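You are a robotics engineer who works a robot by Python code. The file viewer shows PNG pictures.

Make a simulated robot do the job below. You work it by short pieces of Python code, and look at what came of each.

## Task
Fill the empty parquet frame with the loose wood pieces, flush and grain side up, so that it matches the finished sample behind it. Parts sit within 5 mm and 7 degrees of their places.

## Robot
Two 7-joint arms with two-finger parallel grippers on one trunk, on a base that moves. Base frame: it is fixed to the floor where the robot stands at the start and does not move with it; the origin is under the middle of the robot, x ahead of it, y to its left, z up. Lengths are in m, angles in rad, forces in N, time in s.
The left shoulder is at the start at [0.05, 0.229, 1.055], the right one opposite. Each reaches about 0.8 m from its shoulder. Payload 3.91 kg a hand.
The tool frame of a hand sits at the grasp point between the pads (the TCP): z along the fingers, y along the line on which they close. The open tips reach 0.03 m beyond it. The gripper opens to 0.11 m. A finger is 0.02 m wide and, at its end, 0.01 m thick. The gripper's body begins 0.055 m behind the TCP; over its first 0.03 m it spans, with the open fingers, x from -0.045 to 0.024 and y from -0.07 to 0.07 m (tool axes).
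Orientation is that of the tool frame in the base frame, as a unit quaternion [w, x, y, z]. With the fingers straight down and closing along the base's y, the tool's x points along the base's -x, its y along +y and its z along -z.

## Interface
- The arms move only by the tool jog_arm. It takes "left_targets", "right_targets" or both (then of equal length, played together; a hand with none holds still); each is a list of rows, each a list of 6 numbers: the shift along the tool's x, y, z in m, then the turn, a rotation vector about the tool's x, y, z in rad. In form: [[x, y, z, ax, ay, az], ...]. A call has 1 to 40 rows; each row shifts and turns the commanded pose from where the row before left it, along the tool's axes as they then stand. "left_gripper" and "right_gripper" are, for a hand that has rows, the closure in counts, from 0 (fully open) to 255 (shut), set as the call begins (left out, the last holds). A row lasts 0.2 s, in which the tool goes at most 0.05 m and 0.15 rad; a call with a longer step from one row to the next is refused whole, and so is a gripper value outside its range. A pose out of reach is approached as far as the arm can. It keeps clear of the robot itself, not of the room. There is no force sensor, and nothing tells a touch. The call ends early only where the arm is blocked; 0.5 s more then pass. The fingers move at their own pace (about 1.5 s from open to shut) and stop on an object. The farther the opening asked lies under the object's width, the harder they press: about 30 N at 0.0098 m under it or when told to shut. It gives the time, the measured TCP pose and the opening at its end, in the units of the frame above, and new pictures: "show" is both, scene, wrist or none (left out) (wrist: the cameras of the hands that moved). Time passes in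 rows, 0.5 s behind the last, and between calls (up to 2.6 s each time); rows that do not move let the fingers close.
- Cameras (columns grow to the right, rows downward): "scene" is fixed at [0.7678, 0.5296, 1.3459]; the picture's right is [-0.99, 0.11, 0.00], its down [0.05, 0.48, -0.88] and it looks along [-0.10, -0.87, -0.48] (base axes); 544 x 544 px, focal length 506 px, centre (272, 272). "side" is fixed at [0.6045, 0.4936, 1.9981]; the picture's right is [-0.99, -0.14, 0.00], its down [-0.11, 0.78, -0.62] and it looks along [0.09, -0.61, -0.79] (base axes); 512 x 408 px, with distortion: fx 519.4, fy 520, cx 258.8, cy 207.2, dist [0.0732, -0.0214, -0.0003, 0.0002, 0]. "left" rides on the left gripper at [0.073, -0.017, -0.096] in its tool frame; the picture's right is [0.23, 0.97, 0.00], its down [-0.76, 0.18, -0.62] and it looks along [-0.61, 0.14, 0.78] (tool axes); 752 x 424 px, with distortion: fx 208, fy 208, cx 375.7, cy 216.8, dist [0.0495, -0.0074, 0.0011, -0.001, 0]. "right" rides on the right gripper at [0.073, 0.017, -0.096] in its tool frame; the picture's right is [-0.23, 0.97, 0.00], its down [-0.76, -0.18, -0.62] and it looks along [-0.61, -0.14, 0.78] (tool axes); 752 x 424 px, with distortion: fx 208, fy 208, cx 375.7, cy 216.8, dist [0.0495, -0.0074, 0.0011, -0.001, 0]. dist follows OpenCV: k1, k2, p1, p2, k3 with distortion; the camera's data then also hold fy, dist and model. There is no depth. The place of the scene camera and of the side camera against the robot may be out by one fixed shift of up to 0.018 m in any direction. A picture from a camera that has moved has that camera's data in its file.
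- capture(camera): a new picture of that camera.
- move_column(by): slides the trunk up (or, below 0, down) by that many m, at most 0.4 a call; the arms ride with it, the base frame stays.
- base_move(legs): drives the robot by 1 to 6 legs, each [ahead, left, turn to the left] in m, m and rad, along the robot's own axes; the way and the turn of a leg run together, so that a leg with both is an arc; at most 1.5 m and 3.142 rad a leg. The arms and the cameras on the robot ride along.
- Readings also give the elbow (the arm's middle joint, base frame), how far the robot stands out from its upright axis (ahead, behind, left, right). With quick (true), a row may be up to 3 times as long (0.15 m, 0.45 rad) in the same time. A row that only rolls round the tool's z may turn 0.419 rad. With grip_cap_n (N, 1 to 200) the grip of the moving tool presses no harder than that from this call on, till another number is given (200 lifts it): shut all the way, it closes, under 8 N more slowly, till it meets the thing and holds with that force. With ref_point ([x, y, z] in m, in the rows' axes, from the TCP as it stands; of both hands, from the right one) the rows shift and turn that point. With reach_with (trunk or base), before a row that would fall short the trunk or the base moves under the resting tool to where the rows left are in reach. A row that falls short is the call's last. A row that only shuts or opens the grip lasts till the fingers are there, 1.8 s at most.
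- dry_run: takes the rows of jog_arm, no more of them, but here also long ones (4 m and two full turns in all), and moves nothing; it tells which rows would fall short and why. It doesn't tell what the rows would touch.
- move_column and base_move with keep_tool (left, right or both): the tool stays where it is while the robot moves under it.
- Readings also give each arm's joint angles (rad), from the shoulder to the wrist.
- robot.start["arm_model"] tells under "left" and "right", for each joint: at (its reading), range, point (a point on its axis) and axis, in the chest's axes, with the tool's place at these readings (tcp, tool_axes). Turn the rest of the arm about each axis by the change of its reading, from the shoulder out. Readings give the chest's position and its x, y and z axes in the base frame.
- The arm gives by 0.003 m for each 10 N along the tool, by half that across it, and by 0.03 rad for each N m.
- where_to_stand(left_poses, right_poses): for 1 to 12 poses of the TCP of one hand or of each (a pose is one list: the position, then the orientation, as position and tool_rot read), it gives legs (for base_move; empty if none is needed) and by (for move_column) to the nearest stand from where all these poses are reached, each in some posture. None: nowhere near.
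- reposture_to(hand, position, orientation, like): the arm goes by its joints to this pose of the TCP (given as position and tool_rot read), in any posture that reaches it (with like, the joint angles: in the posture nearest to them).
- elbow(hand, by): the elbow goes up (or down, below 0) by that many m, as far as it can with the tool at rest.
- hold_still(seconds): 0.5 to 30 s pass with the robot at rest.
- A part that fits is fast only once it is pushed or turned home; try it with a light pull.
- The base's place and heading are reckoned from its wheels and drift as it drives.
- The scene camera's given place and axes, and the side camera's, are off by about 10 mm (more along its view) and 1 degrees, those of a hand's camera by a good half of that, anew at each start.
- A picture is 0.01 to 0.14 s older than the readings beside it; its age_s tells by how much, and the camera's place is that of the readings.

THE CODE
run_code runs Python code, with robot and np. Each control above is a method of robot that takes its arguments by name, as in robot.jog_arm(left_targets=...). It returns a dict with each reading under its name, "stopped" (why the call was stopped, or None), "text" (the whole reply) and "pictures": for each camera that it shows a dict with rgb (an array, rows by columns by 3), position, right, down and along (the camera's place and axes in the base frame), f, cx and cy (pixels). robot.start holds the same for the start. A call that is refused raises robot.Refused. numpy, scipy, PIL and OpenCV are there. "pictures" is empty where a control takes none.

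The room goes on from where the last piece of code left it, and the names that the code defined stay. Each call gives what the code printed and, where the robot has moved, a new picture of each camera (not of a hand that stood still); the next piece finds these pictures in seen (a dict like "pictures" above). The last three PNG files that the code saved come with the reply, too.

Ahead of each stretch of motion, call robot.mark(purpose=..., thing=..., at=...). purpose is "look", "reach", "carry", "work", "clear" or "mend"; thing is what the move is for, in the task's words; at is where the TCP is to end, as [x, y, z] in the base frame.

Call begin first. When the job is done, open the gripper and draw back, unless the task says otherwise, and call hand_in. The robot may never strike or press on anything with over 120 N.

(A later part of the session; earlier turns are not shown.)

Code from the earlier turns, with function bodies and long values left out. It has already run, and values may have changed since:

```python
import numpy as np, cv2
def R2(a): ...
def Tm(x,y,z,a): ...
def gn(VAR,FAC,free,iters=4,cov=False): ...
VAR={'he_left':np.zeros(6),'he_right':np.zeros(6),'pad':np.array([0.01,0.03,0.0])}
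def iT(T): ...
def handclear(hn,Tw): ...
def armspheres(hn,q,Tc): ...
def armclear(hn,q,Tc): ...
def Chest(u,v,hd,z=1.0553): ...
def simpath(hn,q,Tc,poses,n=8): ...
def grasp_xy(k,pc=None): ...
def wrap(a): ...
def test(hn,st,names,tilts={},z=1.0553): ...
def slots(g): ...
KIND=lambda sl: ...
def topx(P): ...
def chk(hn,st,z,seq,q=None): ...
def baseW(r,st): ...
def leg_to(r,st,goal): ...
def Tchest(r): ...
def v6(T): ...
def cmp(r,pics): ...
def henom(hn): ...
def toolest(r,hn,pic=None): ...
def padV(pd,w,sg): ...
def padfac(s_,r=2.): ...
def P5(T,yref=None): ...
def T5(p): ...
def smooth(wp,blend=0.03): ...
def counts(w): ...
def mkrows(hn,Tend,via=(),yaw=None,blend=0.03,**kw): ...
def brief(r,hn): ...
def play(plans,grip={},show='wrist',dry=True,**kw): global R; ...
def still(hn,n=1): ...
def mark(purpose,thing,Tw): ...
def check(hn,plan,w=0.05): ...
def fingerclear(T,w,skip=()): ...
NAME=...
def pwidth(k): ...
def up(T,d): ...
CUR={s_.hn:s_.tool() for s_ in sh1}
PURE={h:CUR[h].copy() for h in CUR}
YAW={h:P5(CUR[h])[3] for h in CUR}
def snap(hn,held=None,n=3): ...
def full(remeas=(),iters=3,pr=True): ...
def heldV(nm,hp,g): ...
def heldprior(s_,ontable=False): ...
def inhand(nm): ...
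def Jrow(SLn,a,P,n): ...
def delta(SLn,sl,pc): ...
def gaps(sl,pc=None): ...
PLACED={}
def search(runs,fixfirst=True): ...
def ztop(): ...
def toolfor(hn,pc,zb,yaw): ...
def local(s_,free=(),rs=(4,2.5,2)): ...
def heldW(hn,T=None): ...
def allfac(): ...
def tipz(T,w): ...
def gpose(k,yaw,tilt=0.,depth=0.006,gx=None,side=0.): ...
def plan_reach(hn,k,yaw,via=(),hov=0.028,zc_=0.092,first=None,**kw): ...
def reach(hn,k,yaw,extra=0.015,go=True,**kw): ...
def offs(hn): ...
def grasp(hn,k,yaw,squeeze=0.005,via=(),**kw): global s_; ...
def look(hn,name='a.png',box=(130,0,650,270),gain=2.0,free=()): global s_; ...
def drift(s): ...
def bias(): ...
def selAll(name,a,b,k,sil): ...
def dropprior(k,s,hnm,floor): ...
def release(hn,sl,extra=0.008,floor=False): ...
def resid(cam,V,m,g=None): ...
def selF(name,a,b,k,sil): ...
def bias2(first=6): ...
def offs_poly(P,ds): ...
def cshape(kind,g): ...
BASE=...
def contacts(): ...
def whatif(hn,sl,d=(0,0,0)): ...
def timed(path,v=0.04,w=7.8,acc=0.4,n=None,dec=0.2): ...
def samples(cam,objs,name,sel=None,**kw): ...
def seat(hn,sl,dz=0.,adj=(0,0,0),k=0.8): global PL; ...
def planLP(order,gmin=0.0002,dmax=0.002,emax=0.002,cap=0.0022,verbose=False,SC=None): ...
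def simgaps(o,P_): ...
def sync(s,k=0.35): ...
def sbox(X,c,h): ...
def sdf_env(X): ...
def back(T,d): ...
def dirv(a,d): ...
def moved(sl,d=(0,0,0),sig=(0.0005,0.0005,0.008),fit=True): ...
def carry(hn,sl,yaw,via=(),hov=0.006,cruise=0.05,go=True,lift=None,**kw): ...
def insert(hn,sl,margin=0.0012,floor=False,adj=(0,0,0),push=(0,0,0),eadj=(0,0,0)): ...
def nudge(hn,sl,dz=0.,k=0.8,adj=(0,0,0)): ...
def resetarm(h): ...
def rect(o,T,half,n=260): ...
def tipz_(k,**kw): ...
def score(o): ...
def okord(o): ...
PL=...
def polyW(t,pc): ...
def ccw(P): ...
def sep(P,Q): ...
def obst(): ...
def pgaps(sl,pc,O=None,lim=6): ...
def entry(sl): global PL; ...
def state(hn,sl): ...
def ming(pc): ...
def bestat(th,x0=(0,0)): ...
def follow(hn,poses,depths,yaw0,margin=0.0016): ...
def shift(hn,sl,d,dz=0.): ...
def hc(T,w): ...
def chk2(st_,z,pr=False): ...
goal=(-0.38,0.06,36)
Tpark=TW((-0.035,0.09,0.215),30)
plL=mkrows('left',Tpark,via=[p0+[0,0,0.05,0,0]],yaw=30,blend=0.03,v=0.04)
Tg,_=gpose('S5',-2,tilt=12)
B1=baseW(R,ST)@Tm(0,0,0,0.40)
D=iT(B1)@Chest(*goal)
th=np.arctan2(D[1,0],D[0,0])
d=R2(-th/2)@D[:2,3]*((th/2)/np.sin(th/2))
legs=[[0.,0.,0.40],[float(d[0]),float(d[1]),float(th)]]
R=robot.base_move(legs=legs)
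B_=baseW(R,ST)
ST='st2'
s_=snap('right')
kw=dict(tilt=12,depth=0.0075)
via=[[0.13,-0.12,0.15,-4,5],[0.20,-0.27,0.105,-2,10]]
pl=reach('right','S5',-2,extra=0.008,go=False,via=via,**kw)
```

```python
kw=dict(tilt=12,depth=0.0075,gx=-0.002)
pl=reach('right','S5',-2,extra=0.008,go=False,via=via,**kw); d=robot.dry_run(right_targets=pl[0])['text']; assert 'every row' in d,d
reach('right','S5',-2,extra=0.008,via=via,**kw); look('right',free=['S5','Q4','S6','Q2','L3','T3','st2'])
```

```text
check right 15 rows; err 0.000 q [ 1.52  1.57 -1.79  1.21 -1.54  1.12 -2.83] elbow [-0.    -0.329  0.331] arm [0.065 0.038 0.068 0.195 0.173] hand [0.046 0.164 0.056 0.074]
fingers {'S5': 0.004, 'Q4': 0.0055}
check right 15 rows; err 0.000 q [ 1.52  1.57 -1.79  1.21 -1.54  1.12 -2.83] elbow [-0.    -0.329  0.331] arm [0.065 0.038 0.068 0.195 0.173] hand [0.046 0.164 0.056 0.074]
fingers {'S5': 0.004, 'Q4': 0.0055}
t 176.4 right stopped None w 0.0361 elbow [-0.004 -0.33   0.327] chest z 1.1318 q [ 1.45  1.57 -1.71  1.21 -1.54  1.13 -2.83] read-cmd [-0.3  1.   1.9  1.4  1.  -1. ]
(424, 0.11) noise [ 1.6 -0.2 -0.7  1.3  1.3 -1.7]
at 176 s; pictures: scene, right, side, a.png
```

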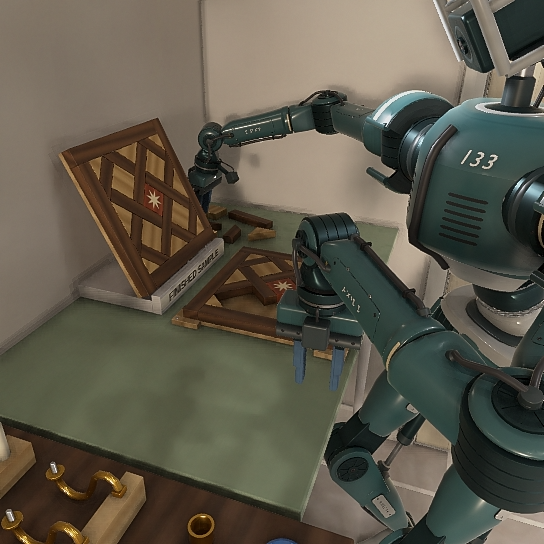

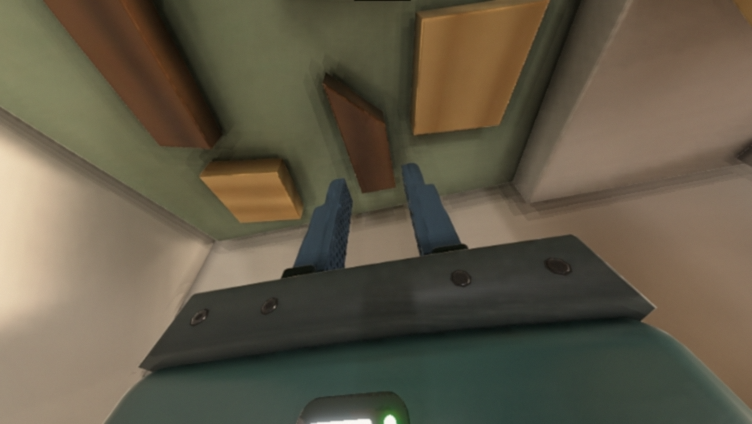

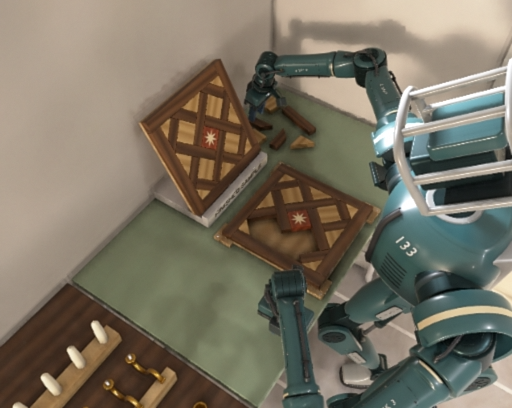

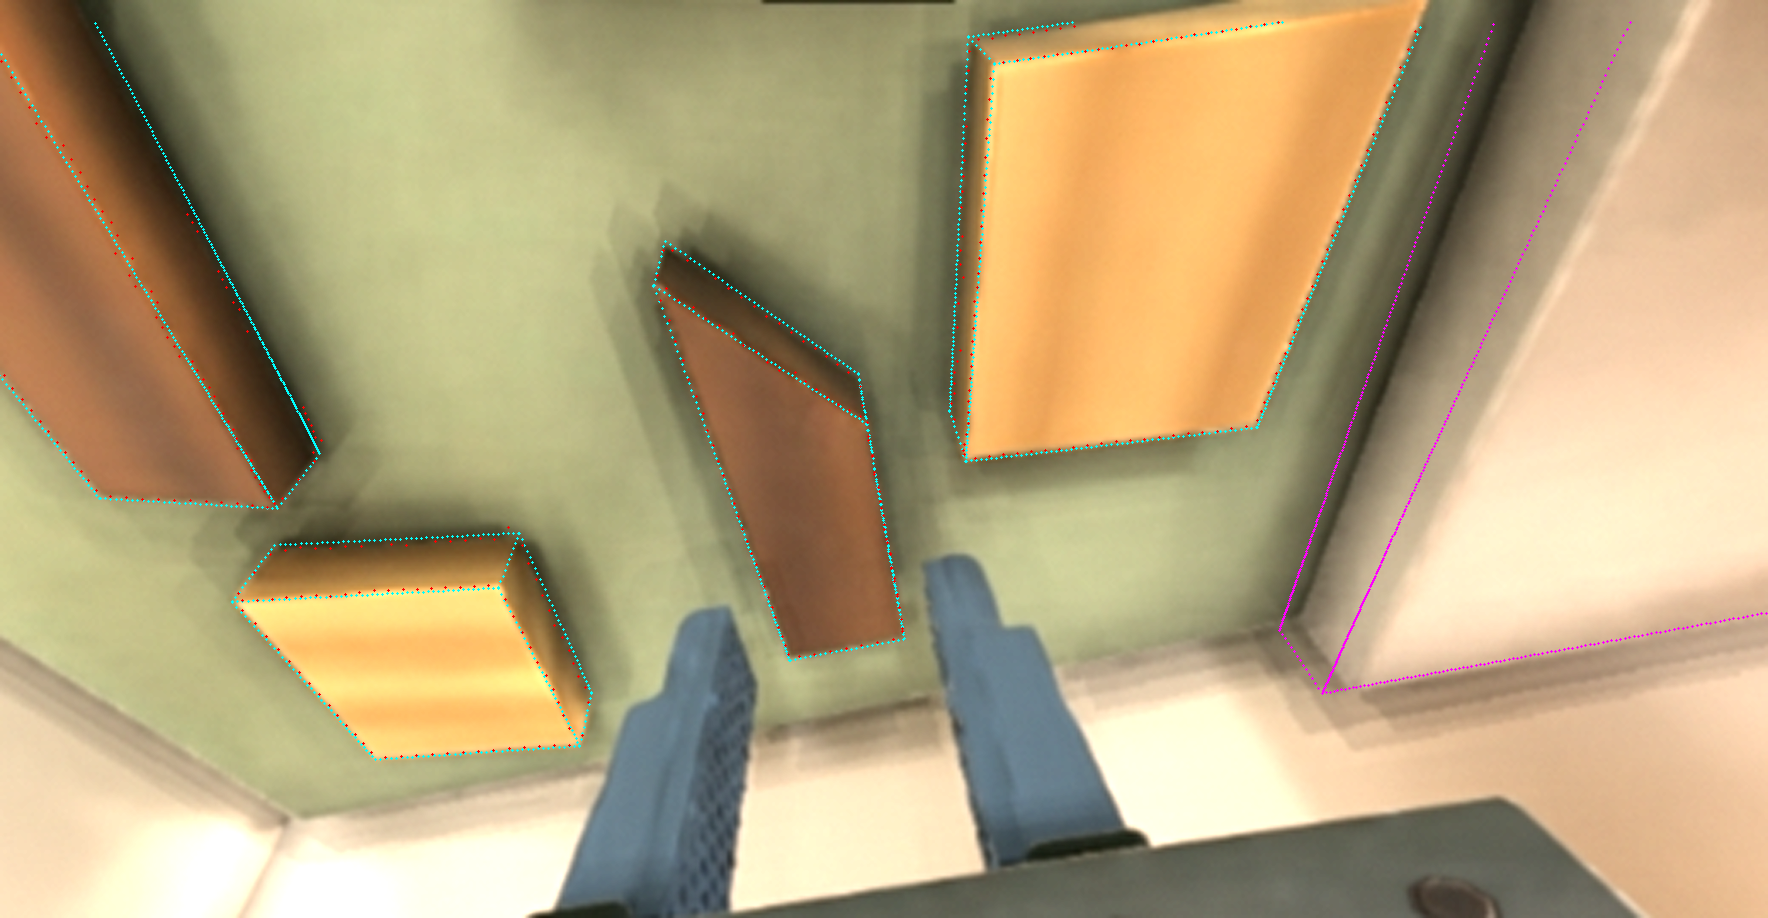

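```python
grasp('right','S5',-2,**kw)
viaA=[[0.21,-0.26,0.10,-10,12],[0.11,-0.13,0.10,-25,12]]
pl=carry('right','A3',-45,via=viaA,go=False); print(robot.dry_run(right_targets=pl[0])['text'])
```

```text
arm error now [-0.47  0.36 -0.15] [-3.  -0.5  2.1]
fingers {'S5': 0.0035, 'Q4': 0.0062}
t 177.2 right stopped None w 0.0361 elbow [ 0.008 -0.32   0.325] chest z 1.1318 q [ 1.39  1.54 -1.74  1.17 -1.5   1.04 -2.82] read-cmd [-2.2  0.1 -0.2  2.   0.7  1.7]
t 177.8 right stopped None w 0.0286 elbow [ 0.004 -0.325  0.326] chest z 1.1318 q [ 1.39  1.54 -1.74  1.18 -1.5   1.03 -2.82] read-cmd [-2.1  0.8 -0.5 -2.3 -6.9  1.8]
(464, 0.11) in hand pos [ 3.4   0.02 34.51] x-axis [ 0.9769 -0.0003 -0.2135] z-axis [-0.2135  0.0007 -0.9769] width 0.0291
arm error now [0.03 0.11 0.14] [ 0.3 -4.4 -0.1]
clear {'A3': 2.2, 'Q0': 2.2, 'B0': 2.2, 'T0': 2.2, 'L0': 1.0, 'Q3': 1.5}
entry offset [-6.8 -3.2] {'F1': 3.63, 'B3': 3.53}
entry {'B3': [3.62, 3.51], 'F0': [7.18], 'C0': [7.29, 7.29], 'F1': [3.63, 3.63]}
check right 17 rows; err 0.000 q [ 1.43  0.98 -1.64  2.1  -1.85  1.63 -0.57] elbow [ 0.096 -0.175  0.304] arm [0.065 0.04  0.066 0.185 0.161] hand [0.046 0.163 0.053 0.054]
piece passes {}
every row is in reach
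at 178 s; pictures: scene, right, side, b.png
```

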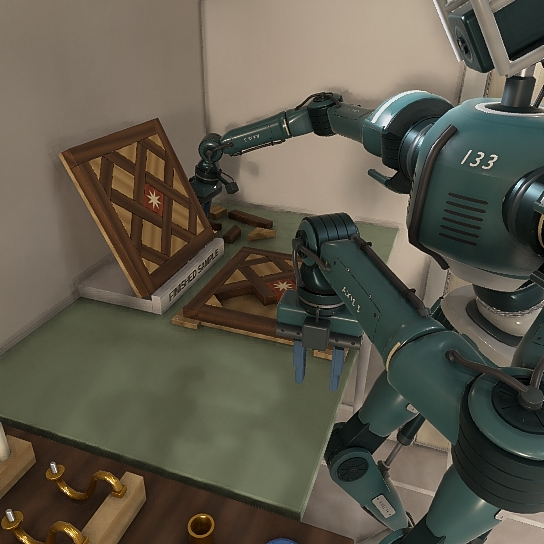

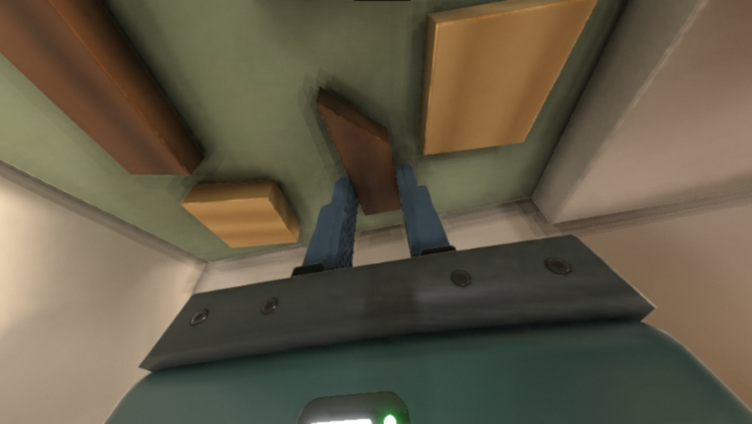

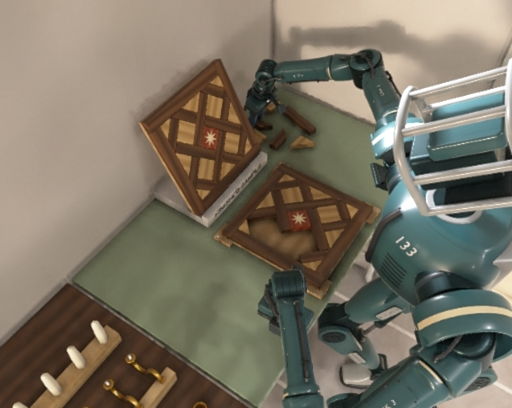

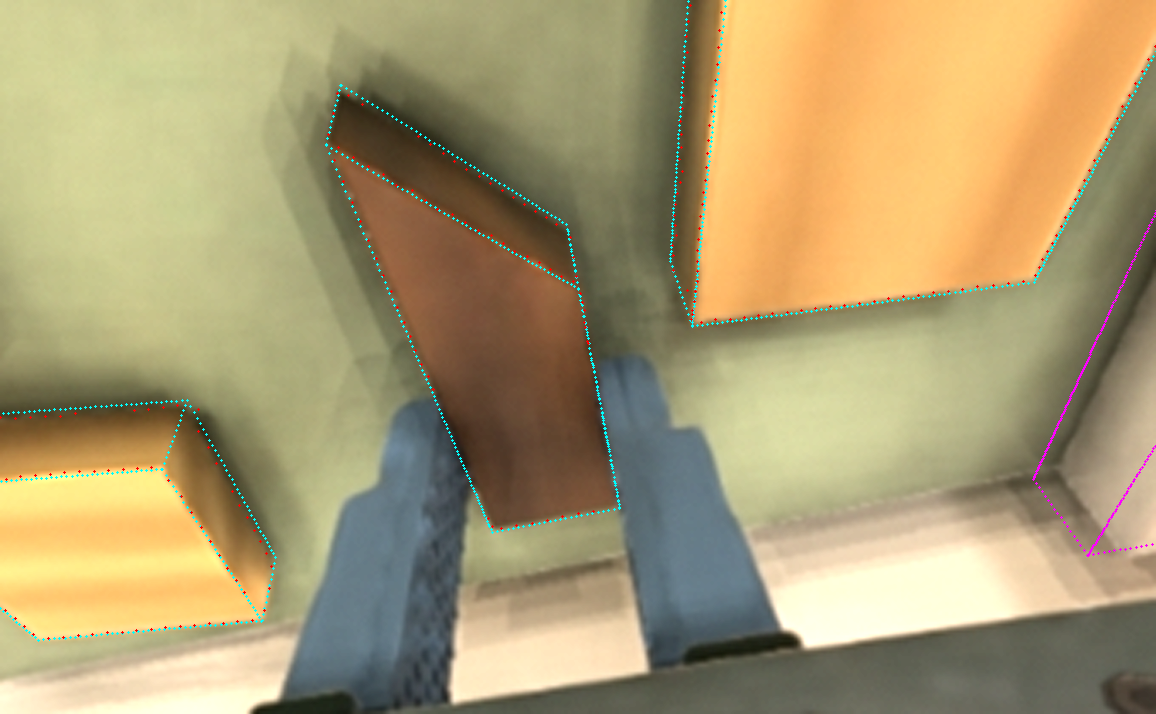

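```python
carry('right','A3',-45,via=viaA); look('right',free=list(PLACED.values())+['st2'],gain=1.6); sd=full([],pr=True); sync(s_); state('right','A3')
```

```text
clear {'A3': 2.2, 'Q0': 2.2, 'B0': 2.2, 'T0': 2.2, 'L0': 1.0, 'Q3': 1.5}
entry offset [-6.8 -3.2] {'F1': 3.63, 'B3': 3.53}
entry {'B3': [3.62, 3.51], 'F0': [7.18], 'C0': [7.29, 7.29], 'F1': [3.63, 3.63]}
check right 17 rows; err 0.000 q [ 1.43  0.98 -1.64  2.1  -1.85  1.63 -0.57] elbow [ 0.096 -0.175  0.304] arm [0.065 0.04  0.066 0.185 0.161] hand [0.046 0.163 0.053 0.054]
piece passes {}
t 181.5 right stopped None w 0.0286 elbow [ 0.096 -0.173  0.315] chest z 1.1344 q [ 1.49  0.97 -1.72  2.09 -1.83  1.59 -0.56] read-cmd [-0.6  0.5 -0.6 -0.5 -0.8 -2.8]
(506, 0.14) noise [ 0.4 -0.8  0.3  0.8 -0.6  0.8] in hand pos [ 3.39  0.07 34.49] x-axis [ 0.9769 -0.0005 -0.2138] z-axis [-0.2138  0.0004 -0.9769]
drift {'T4f': (0.1, -0.0, 2.3), 'Q3f': (-0.2, -0.2, -4.1), 'L4f': (0.4, 0.4, -18.2), 'T1ff': (-0.2, -0.2, -2.6), 'Q1f': (-0.1, -0.6, 1.1), 'Xff': (0.3, -0.3, 0.9), 'L1f': (-0.2, 0.1, 3.3)}
G [ 55.93  29.8    0.7   20.26   8.84 243.42  32.22  39.58   0.43   0.16   0.12   0.19   1.55   0.13   0.01] [0.06 0.06 0.06 0.08 0.05 0.08 0.02 0.07 0.05 0.01 0.03 0.05 0.09 0.05 0.04]
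st2 [ 631.41 -389.89  799.63 -454.73] [0.31 0.29 0.31 0.81]
he_left [ -1.54   1.32 -10.12  -5.49 -10.76   6.93] [0.06 0.14 0.17 0.27 0.28 0.29]
he_right [-1.48  1.36  3.61 -8.22 12.12  6.41] [0.06 0.15 0.17 0.36 0.34 0.34]
pad [ 9.53 29.75  0.67] [0.08 0.25 0.05]
arm error now [-0.02 -0.12  0.04] [-1.9 -1.   1.2]
vis-cmd [ 0.  -0.1 -0.   0.4 -2.  -1.3] bottom-rim 5.9 tips-rim 17.9 tilt [-0.0012  0.0011] {'B3': [3.53, 3.46], 'F0': [7.28], 'C0': [7.58, 7.68], 'F1': [4.02, 4.1]} 
   outline {'F1': 4.02, 'B3': 3.49}
at 182 s; pictures: scene, right, side, a.png
```

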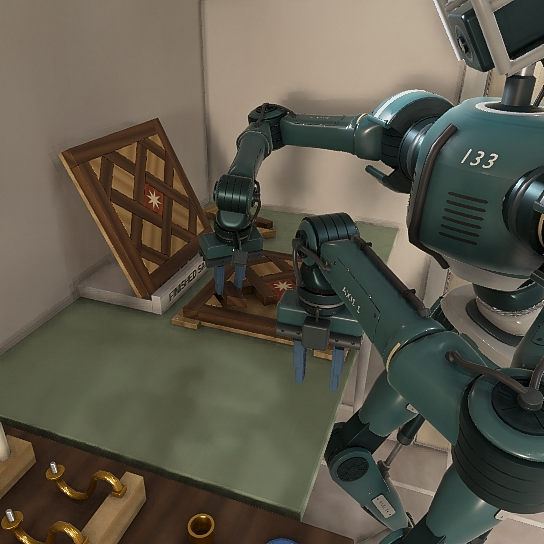

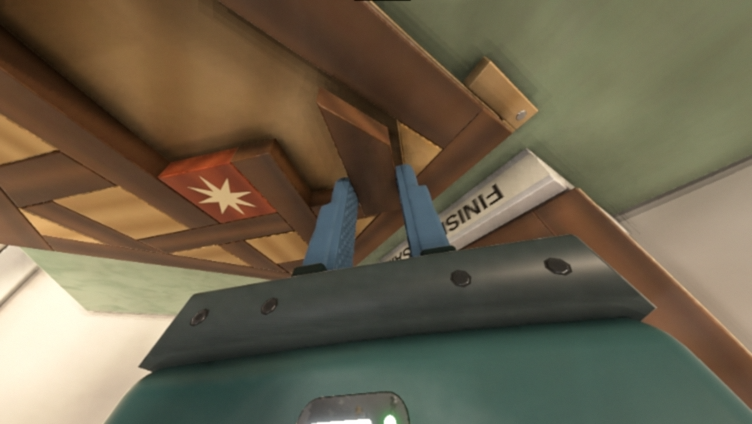

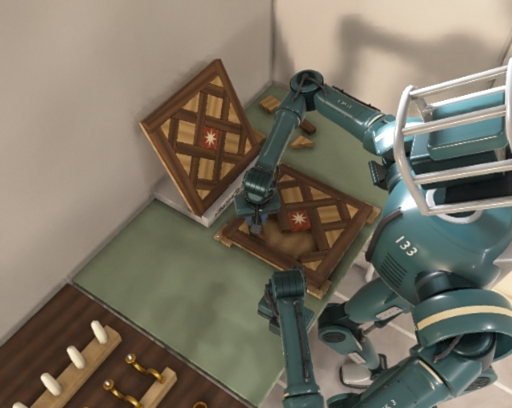

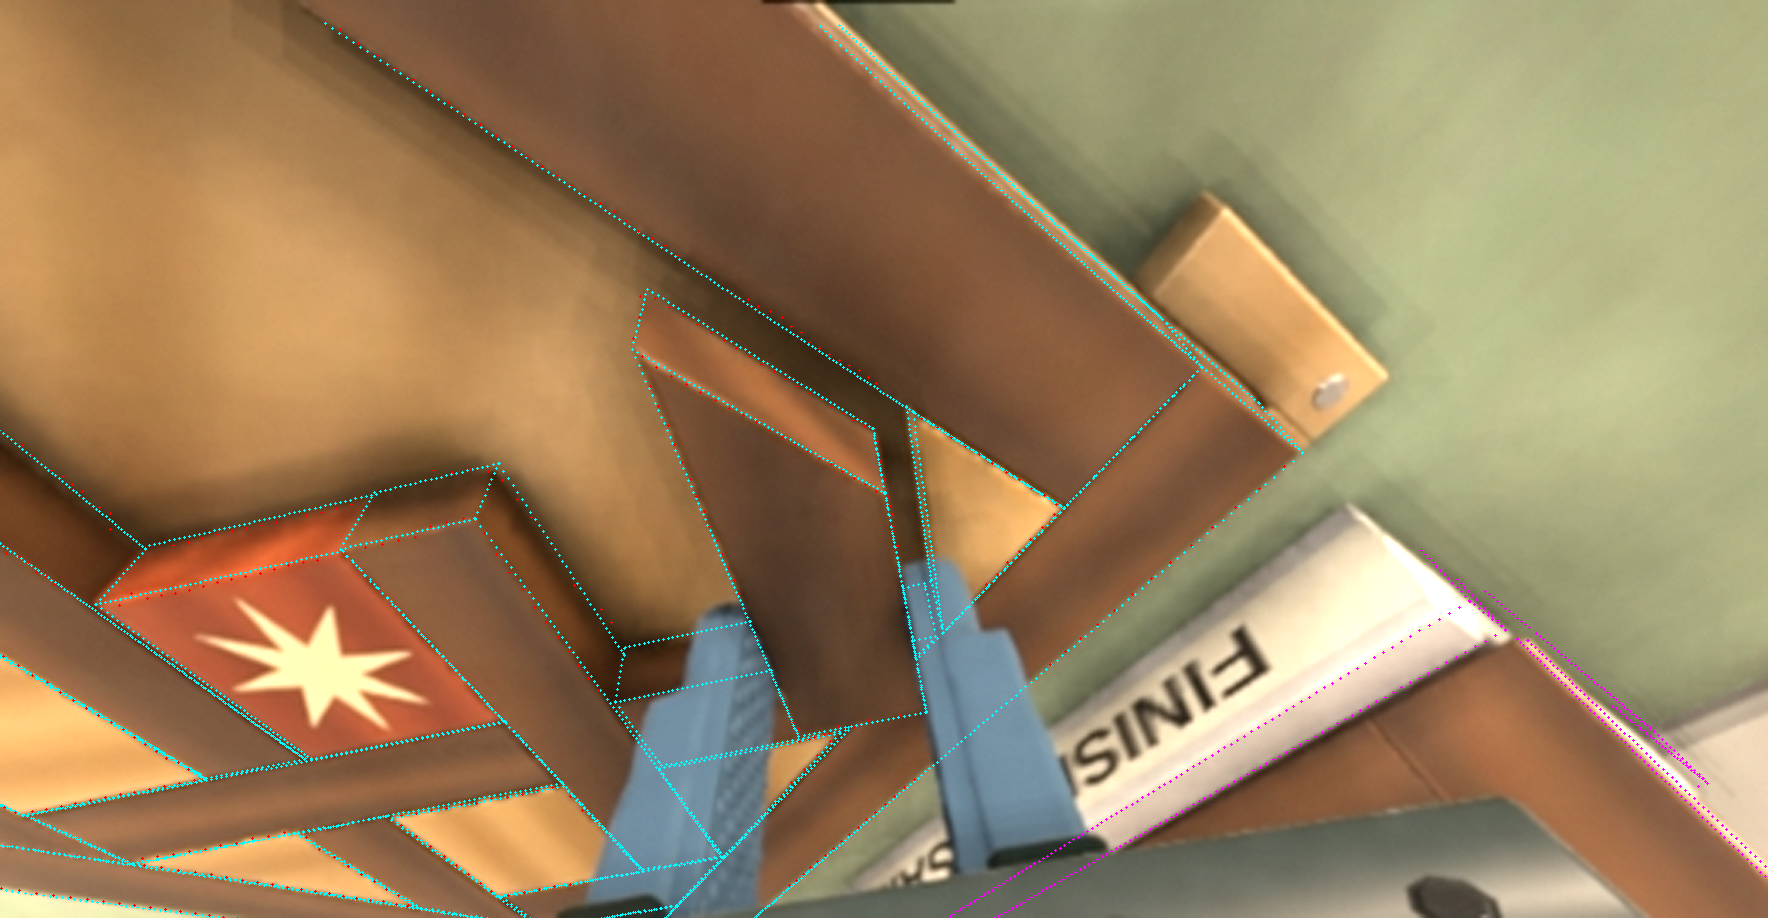

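```python
insert('right','A3',margin=0.0016,push=dirv(45,0.0001))
look('right',free=[]); state('right','A3'); whatif('right','A3')
```

```text
clear {'A3': 2.2, 'Q0': 2.2, 'B0': 2.1, 'T0': 2.2, 'L0': 1.0, 'Q3': 1.5}
entry offset [-6.8 -3.1] {'F1': 3.63, 'B3': 3.54}
now {'B3': [3.61, 3.49], 'F0': [7.28], 'C0': [7.54, 7.57], 'F1': [3.92, 3.94]} 
entry {'B3': [3.63, 3.51], 'F0': [7.03], 'C0': [7.17, 7.17], 'F1': [3.63, 3.63]} 
final {'B3': [1.02, 0.89], 'F0': [0.18], 'C0': [0.1, 0.1], 'F1': [0.48, 0.48]} drop 0.0098
t 182.8 right stopped None w 0.0286 elbow [ 0.098 -0.166  0.308] chest z 1.1344 q [ 1.46  0.95 -1.73  2.05 -1.87  1.56 -0.58] read-cmd [ 0.2  0.   0.7 -0.5 -0.1 -2.9]
(424, 0.14) noise [-0.1  0.1 -0.2  1.1 -1.   0.1] in hand pos [ 3.35  0.06 34.49] x-axis [ 0.9767 -0.0005 -0.2147] z-axis [-0.2147  0.0004 -0.9767]
drift {'Q3f': (0.0, -0.1, -2.6), 'L4f': (-0.0, -0.0, -5.0), 'T1ff': (-0.1, -0.1, -1.1), 'Q1f': (-0.1, -0.2, -0.1), 'Xff': (0.3, -0.3, -0.5), 'L1f': (-0.4, 0.4, 2.0)}
vis-cmd [ 0.1  0.2  0.6  1.  -1.5 -2.1] bottom-rim -11.1 tips-rim 1.0 tilt [0.0001 0.0019] {'B3': [0.89, 0.81], 'F0': [-0.03], 'C0': [-0.12, -0.02], 'F1': [0.45, 0.53]} 
   outline {'F0': -0.03, 'C0': -0.12, 'F1': 0.45, 'B3': 0.82}
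offset [0.6 0.2 1.8] clear {'Q0': 2.2, 'B0': 2.1, 'T0': 2.2, 'L0': 1.0, 'Q3': 1.6}
at 183 s; pictures: scene, right, side, a.png
```

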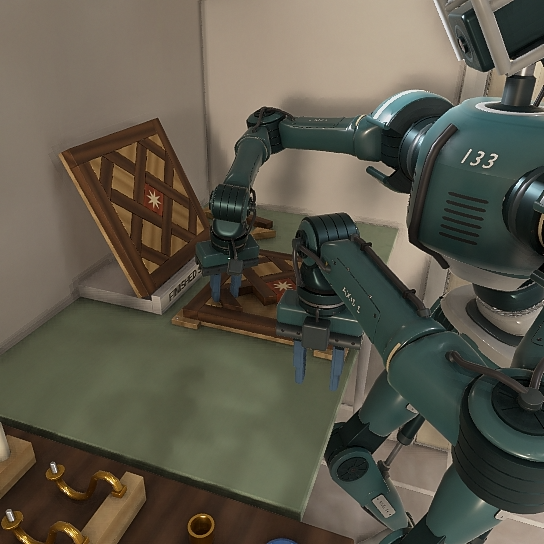

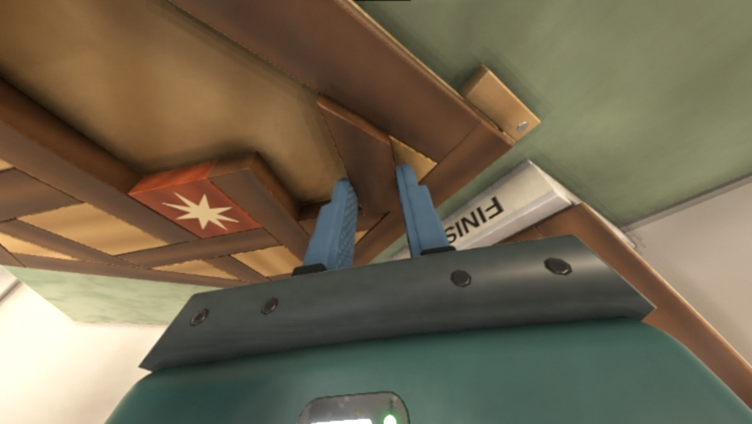

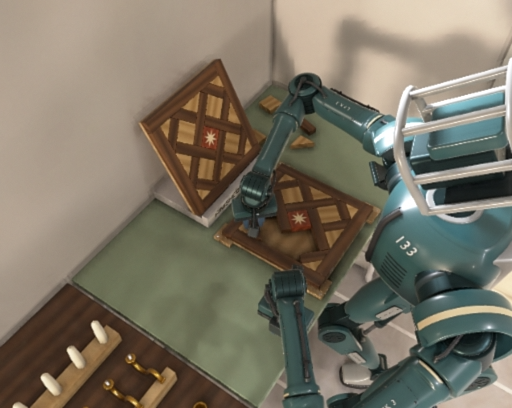

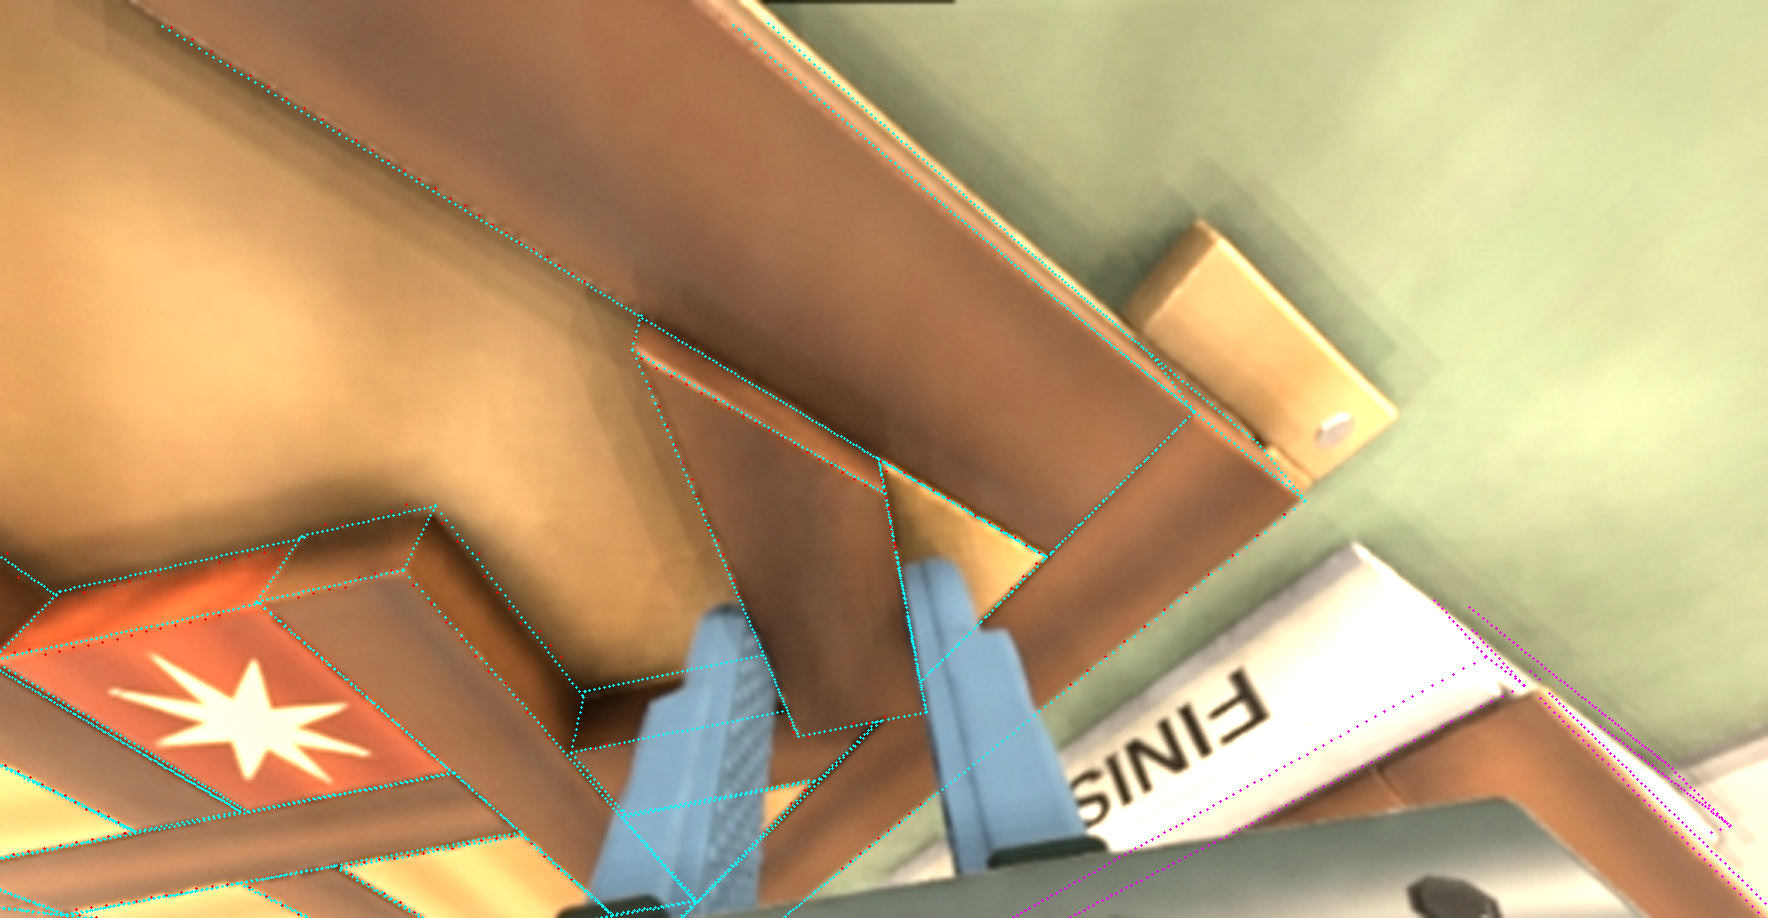

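```python
sync(s_); release('right','A3',0.008); print(pgaps('A3',VAR[PLACED['A3']]))
_gpose=gpose
def gpose(k,yaw,dyaw=0.,**kw):
    old=VAR[k].copy(); VAR[k]=old+[0,0,np.radians(dyaw)]
    try: return _gpose(k,yaw,**kw)
    finally: VAR[k]=old
viaQ=[[0.11,-0.14,0.10,-35,12],[0.23,-0.31,0.10,-24,12]]
for dy,tl in((0,12),(0,18),(-4,12),(-6,12)):
    pl=reach('right','Q2',-11,go=False,via=viaQ,tilt=tl,depth=0.0075,dyaw=dy); Tg,_=gpose('Q2',-11,tilt=tl,depth=0.0075,dyaw=dy)
    print(dy,tl,robot.dry_run(right_targets=pl[0]+[[float(x) for x in v6(iT(pl[1][-1])@Tg)]])['text'])
```

```text
arm error now [ 0.13  0.05 -0.32] [-1.5  0.   1.7]
t 183.3 right stopped None w 0.0363 elbow [ 0.098 -0.17   0.305] chest z 1.1344 q [ 1.46  0.95 -1.73  2.05 -1.87  1.56 -0.58] read-cmd [-0.1  0.2  0.4 -0.7  0.2 -1.9]
(401, 0.15) noise [ 0.1 -0.1 -0.1  0.8 -1.4 -0.1] 
drift {'Q3f': (-0.0, -0.1, -3.5), 'L4f': (-0.1, -0.1, -2.1), 'T1ff': (-0.1, -0.2, -2.1), 'Q1f': (-0.2, -0.3, -0.2), 'Xff': (0.3, -0.3, 0.6), 'L1f': (-0.1, 0.1, 3.2), 'S5f': (-0.1, -0.1, -4.4)}
moved [-0.4 -0.4 -9.8] {'B3': [1.04, 0.67], 'F0': [0.42], 'C0': [0.67, 0.22], 'F1': [0.72, 0.38]}
arm error now [ 0.11 -0.   -0.32] [-1.2 -0.4  1.3]
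{'F0': 0.43, 'C0': 0.22, 'F1': 0.39, 'B3': 0.69}
check right 17 rows; err 0.001 q [ 1.4   1.54 -1.72  0.85 -1.39  1.12 -3.  ] elbow [ 0.004 -0.324  0.327] arm [0.056 0.039 0.133 0.199 0.173] hand [0.035 0.061 0.05  0.048]
fingers {'Q2': 0.0075}
0 12 every row is in reach
check right 17 rows; err 0.000 q [ 1.55  1.64 -1.87  1.02 -1.47  1.   -2.91] elbow [-0.018 -0.342  0.329] arm [0.078 0.039 0.134 0.199 0.168] hand [0.045 0.063 0.05  0.048]
fingers {'Q2': 0.0075}
0 18 every row is in reach
check right 17 rows; err 0.000 q [ 1.52  1.54 -1.85  0.85 -1.4   1.12 -2.92] elbow [ 0.006 -0.323  0.328] arm [0.056 0.039 0.133 0.199 0.173] hand [0.034 0.061 0.05  0.048]
fingers {'Q2': 0.0066}
-4 12 every row is in reach
check right 17 rows; err 0.000 q [ 1.52  1.54 -1.84  0.86 -1.41  1.12 -2.88] elbow [ 0.006 -0.323  0.328] arm [0.055 0.039 0.133 0.199 0.173] hand [0.034 0.062 0.05  0.048]
fingers {'Q2': 0.0061}
-6 12 every row is in reach
at 183 s; pictures: scene, right, side, b.png
```

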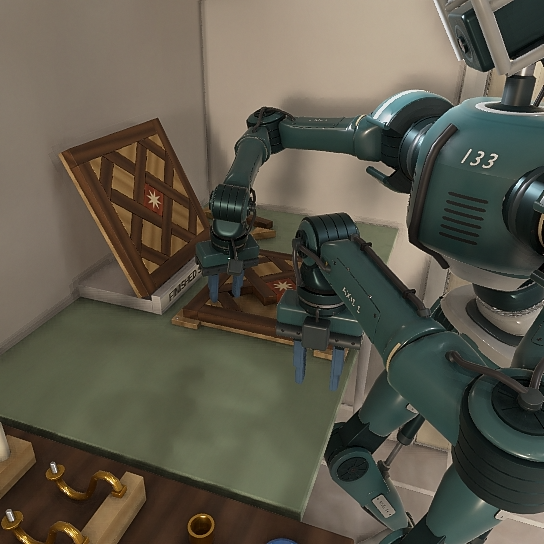

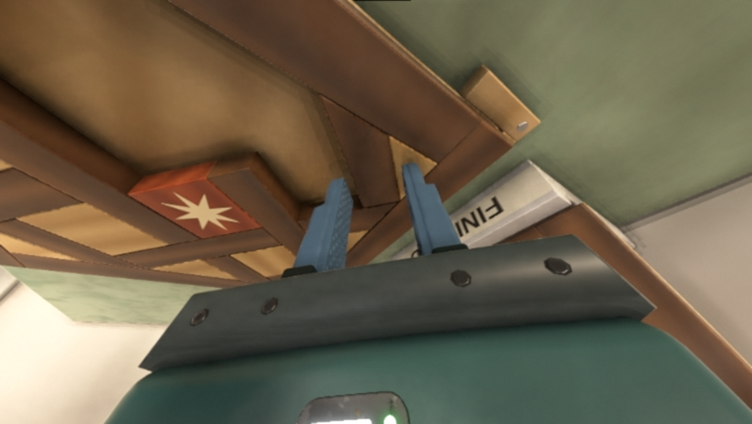

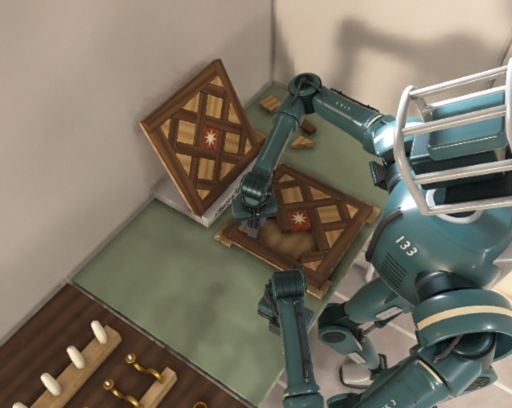

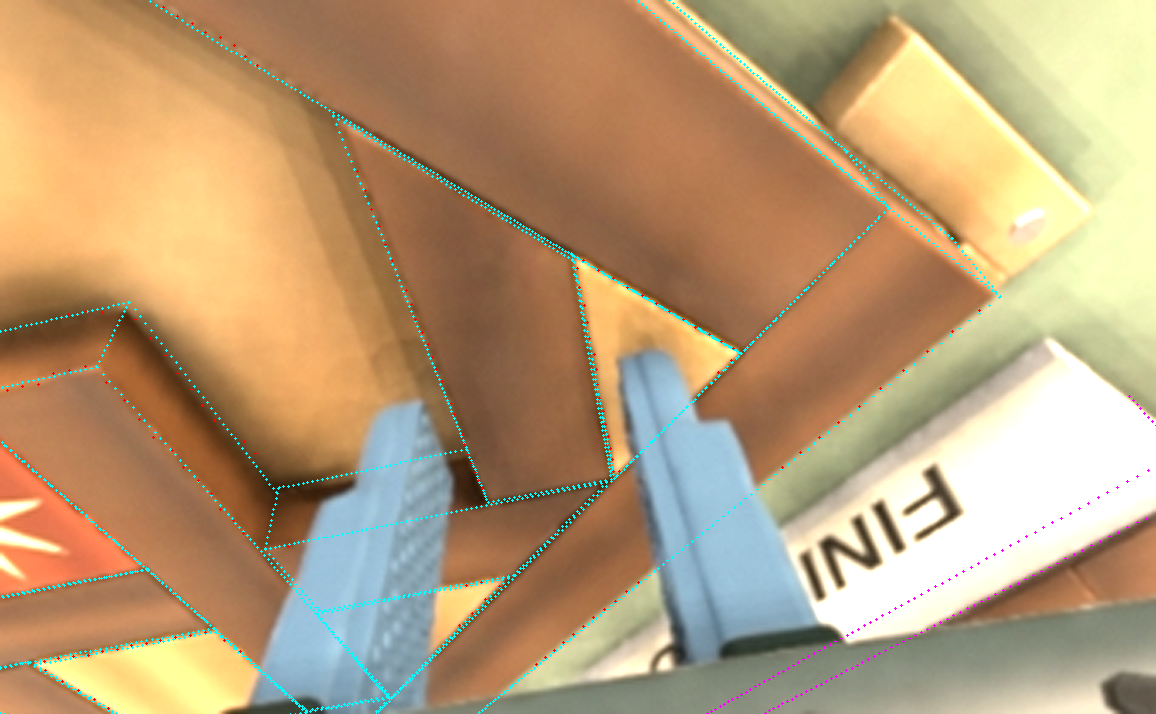

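```python
kw=dict(tilt=18,depth=0.008); viaQ=[[0.11,-0.14,0.10,-35,14],[0.23,-0.31,0.10,-24,17]]
reach('right','Q2',-11,via=viaQ,**kw); look('right',free=['Q2','L3','Q4','st2'])
```

```text
check right 17 rows; err 0.000 q [ 1.55  1.64 -1.87  1.02 -1.47  1.   -2.91] elbow [-0.017 -0.342  0.329] arm [0.078 0.037 0.139 0.198 0.168] hand [0.045 0.063 0.05  0.048]
fingers {'Q2': 0.0075}
t 187.2 right stopped None w 0.0706 elbow [-0.019 -0.34   0.329] chest z 1.1348 q [ 1.48  1.63 -1.81  1.02 -1.46  0.99 -2.91] read-cmd [ 0.1  0.2 -0.  -2.   3.1 -0.6]
(178, 0.2) noise [ 0.7  0.2  0.8  0.  -1.6  2.1]
at 187 s; pictures: scene, right, side, a.png
```

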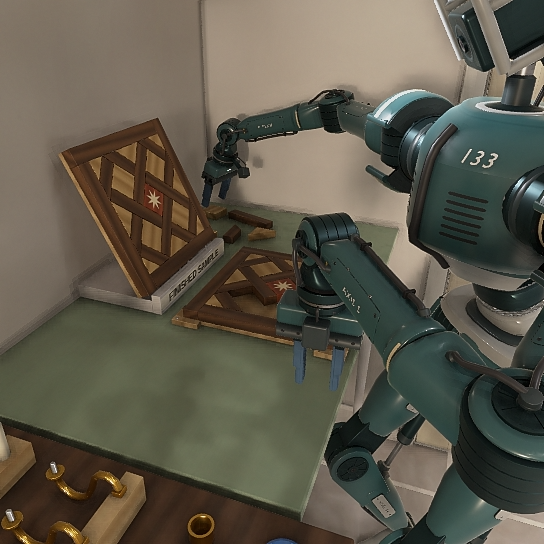

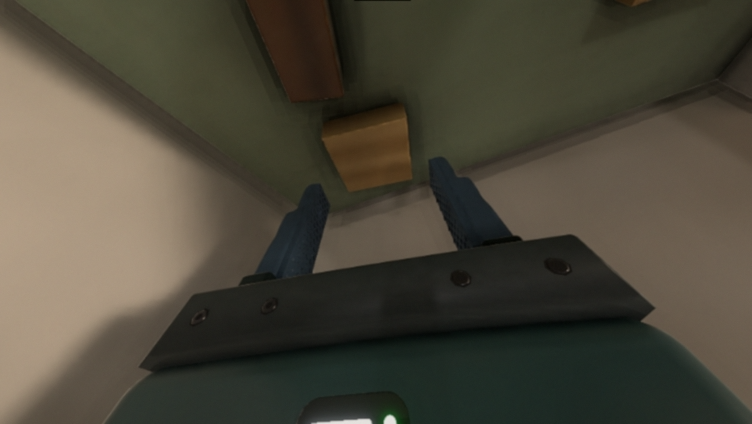

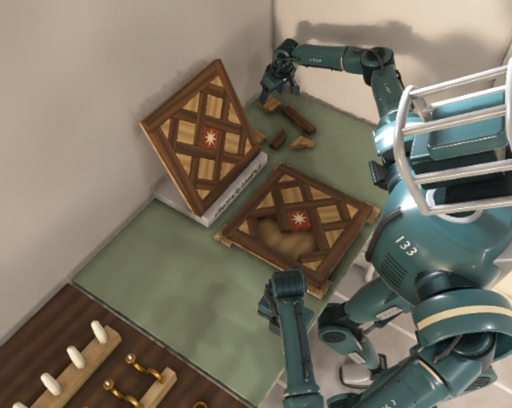

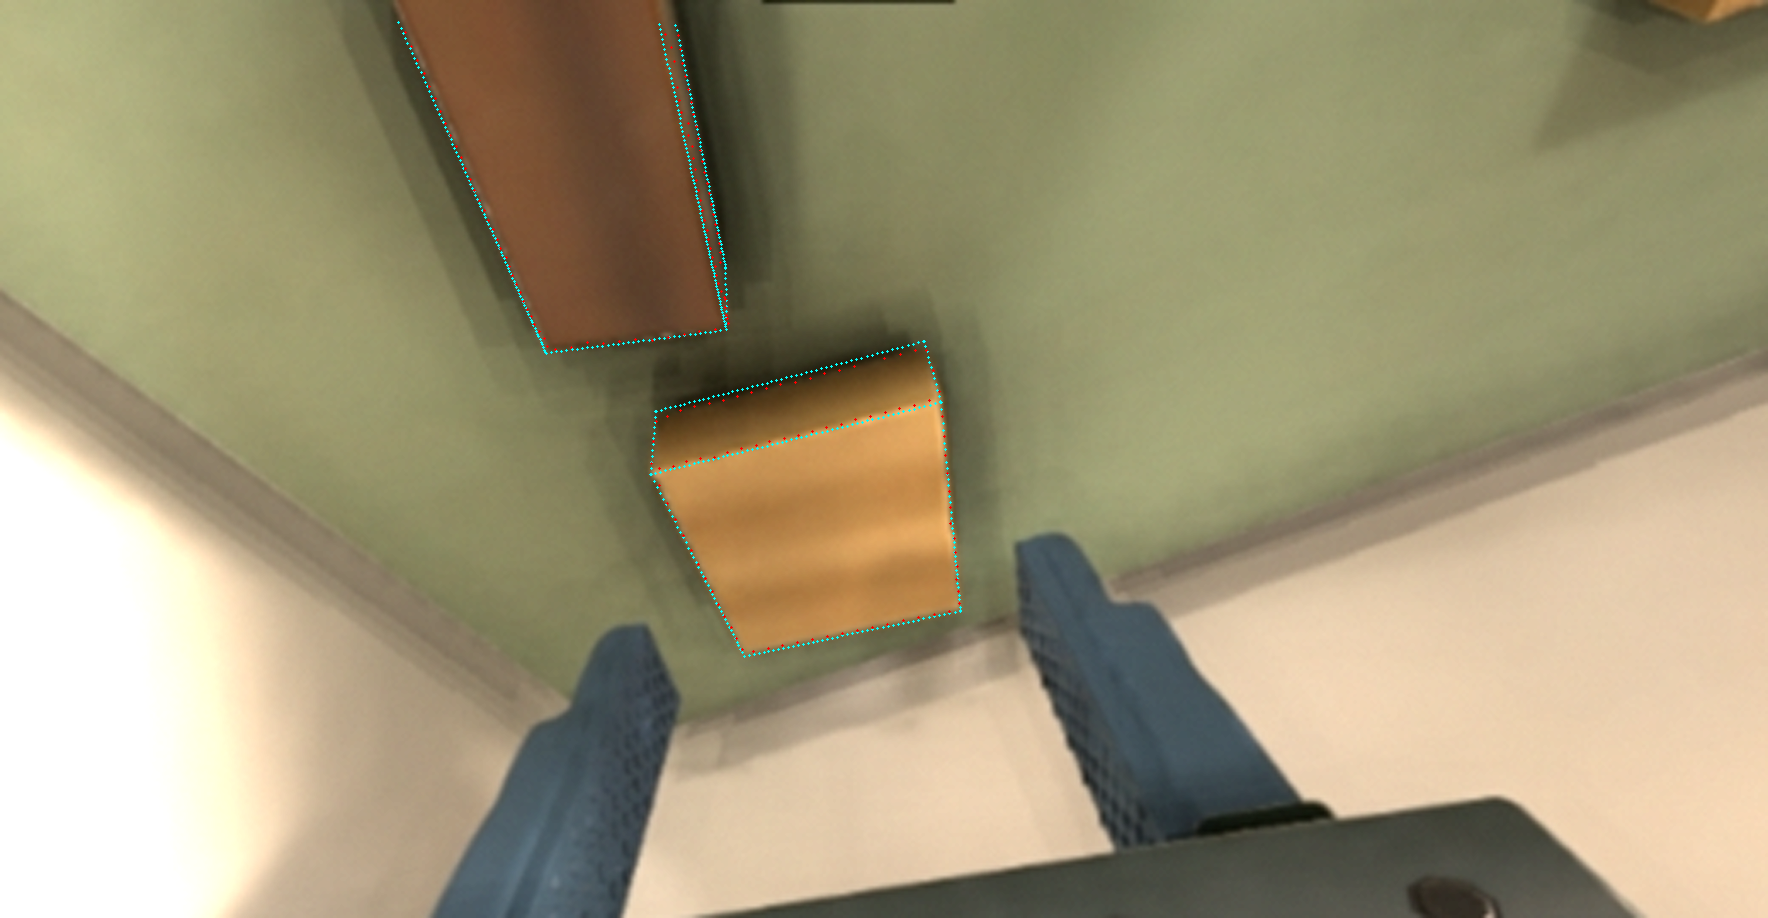

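```python
grasp('right','Q2',-11,**kw)
viaB=[[0.22,-0.31,0.10,-35,18],[0.07,-0.13,0.10,-88,18]]
pl=carry('right','Q0',-135,via=viaB,go=False); print(robot.dry_run(right_targets=pl[0])['text']); print(gaps('Q0',PL['Q0'][0]))
```

```text
arm error now [-0.15  0.4  -0.42] [ 1.5  0.2 -1.2]
fingers {'Q2': 0.0077}
t 188.1 right stopped None w 0.0706 elbow [-0.01  -0.335  0.326] chest z 1.1348 q [ 1.42  1.59 -1.87  0.97 -1.37  0.9  -2.94] read-cmd [-0.5  0.1 -0.4 -0.8  3.  -0.4]
t 188.9 right stopped None w 0.0543 elbow [-0.011 -0.338  0.328] chest z 1.1348 q [ 1.42  1.6  -1.87  0.98 -1.39  0.9  -2.92] read-cmd [-0.3 -1.1 -0.4  3.1 -2.8 -3.5]
(185, 0.11) in hand pos [ 1.14  0.02 35.51] x-axis [ 0.0007 -1.      0.0022] z-axis [-0.3147 -0.0023 -0.9492] width 0.0552
arm error now [-0.28 -0.18  0.01] [-3.5 -2.2  1.7]
clear {'Q0': 2.2, 'B0': 2.1, 'T0': 2.2, 'L0': 1.0, 'Q3': 1.3}
entry offset [ 5.3 -0.6] {'L1': 4.43, 'A0': 4.35}
entry {'A0': [4.34, 4.45], 'L1': [4.56, 4.42]}
check right 21 rows; err 0.000 q [ 1.42  0.95 -1.7   2.28 -1.5   1.56  1.18] elbow [ 0.096 -0.17   0.303] arm [0.078 0.038 0.136 0.194 0.155] hand [0.046 0.063 0.072 0.058]
piece passes {}
every row is in reach
{'A0': [0.2, 0.32], 'L1': [1.22, 1.08]}
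at 189 s; pictures: scene, right, side, b.png
```

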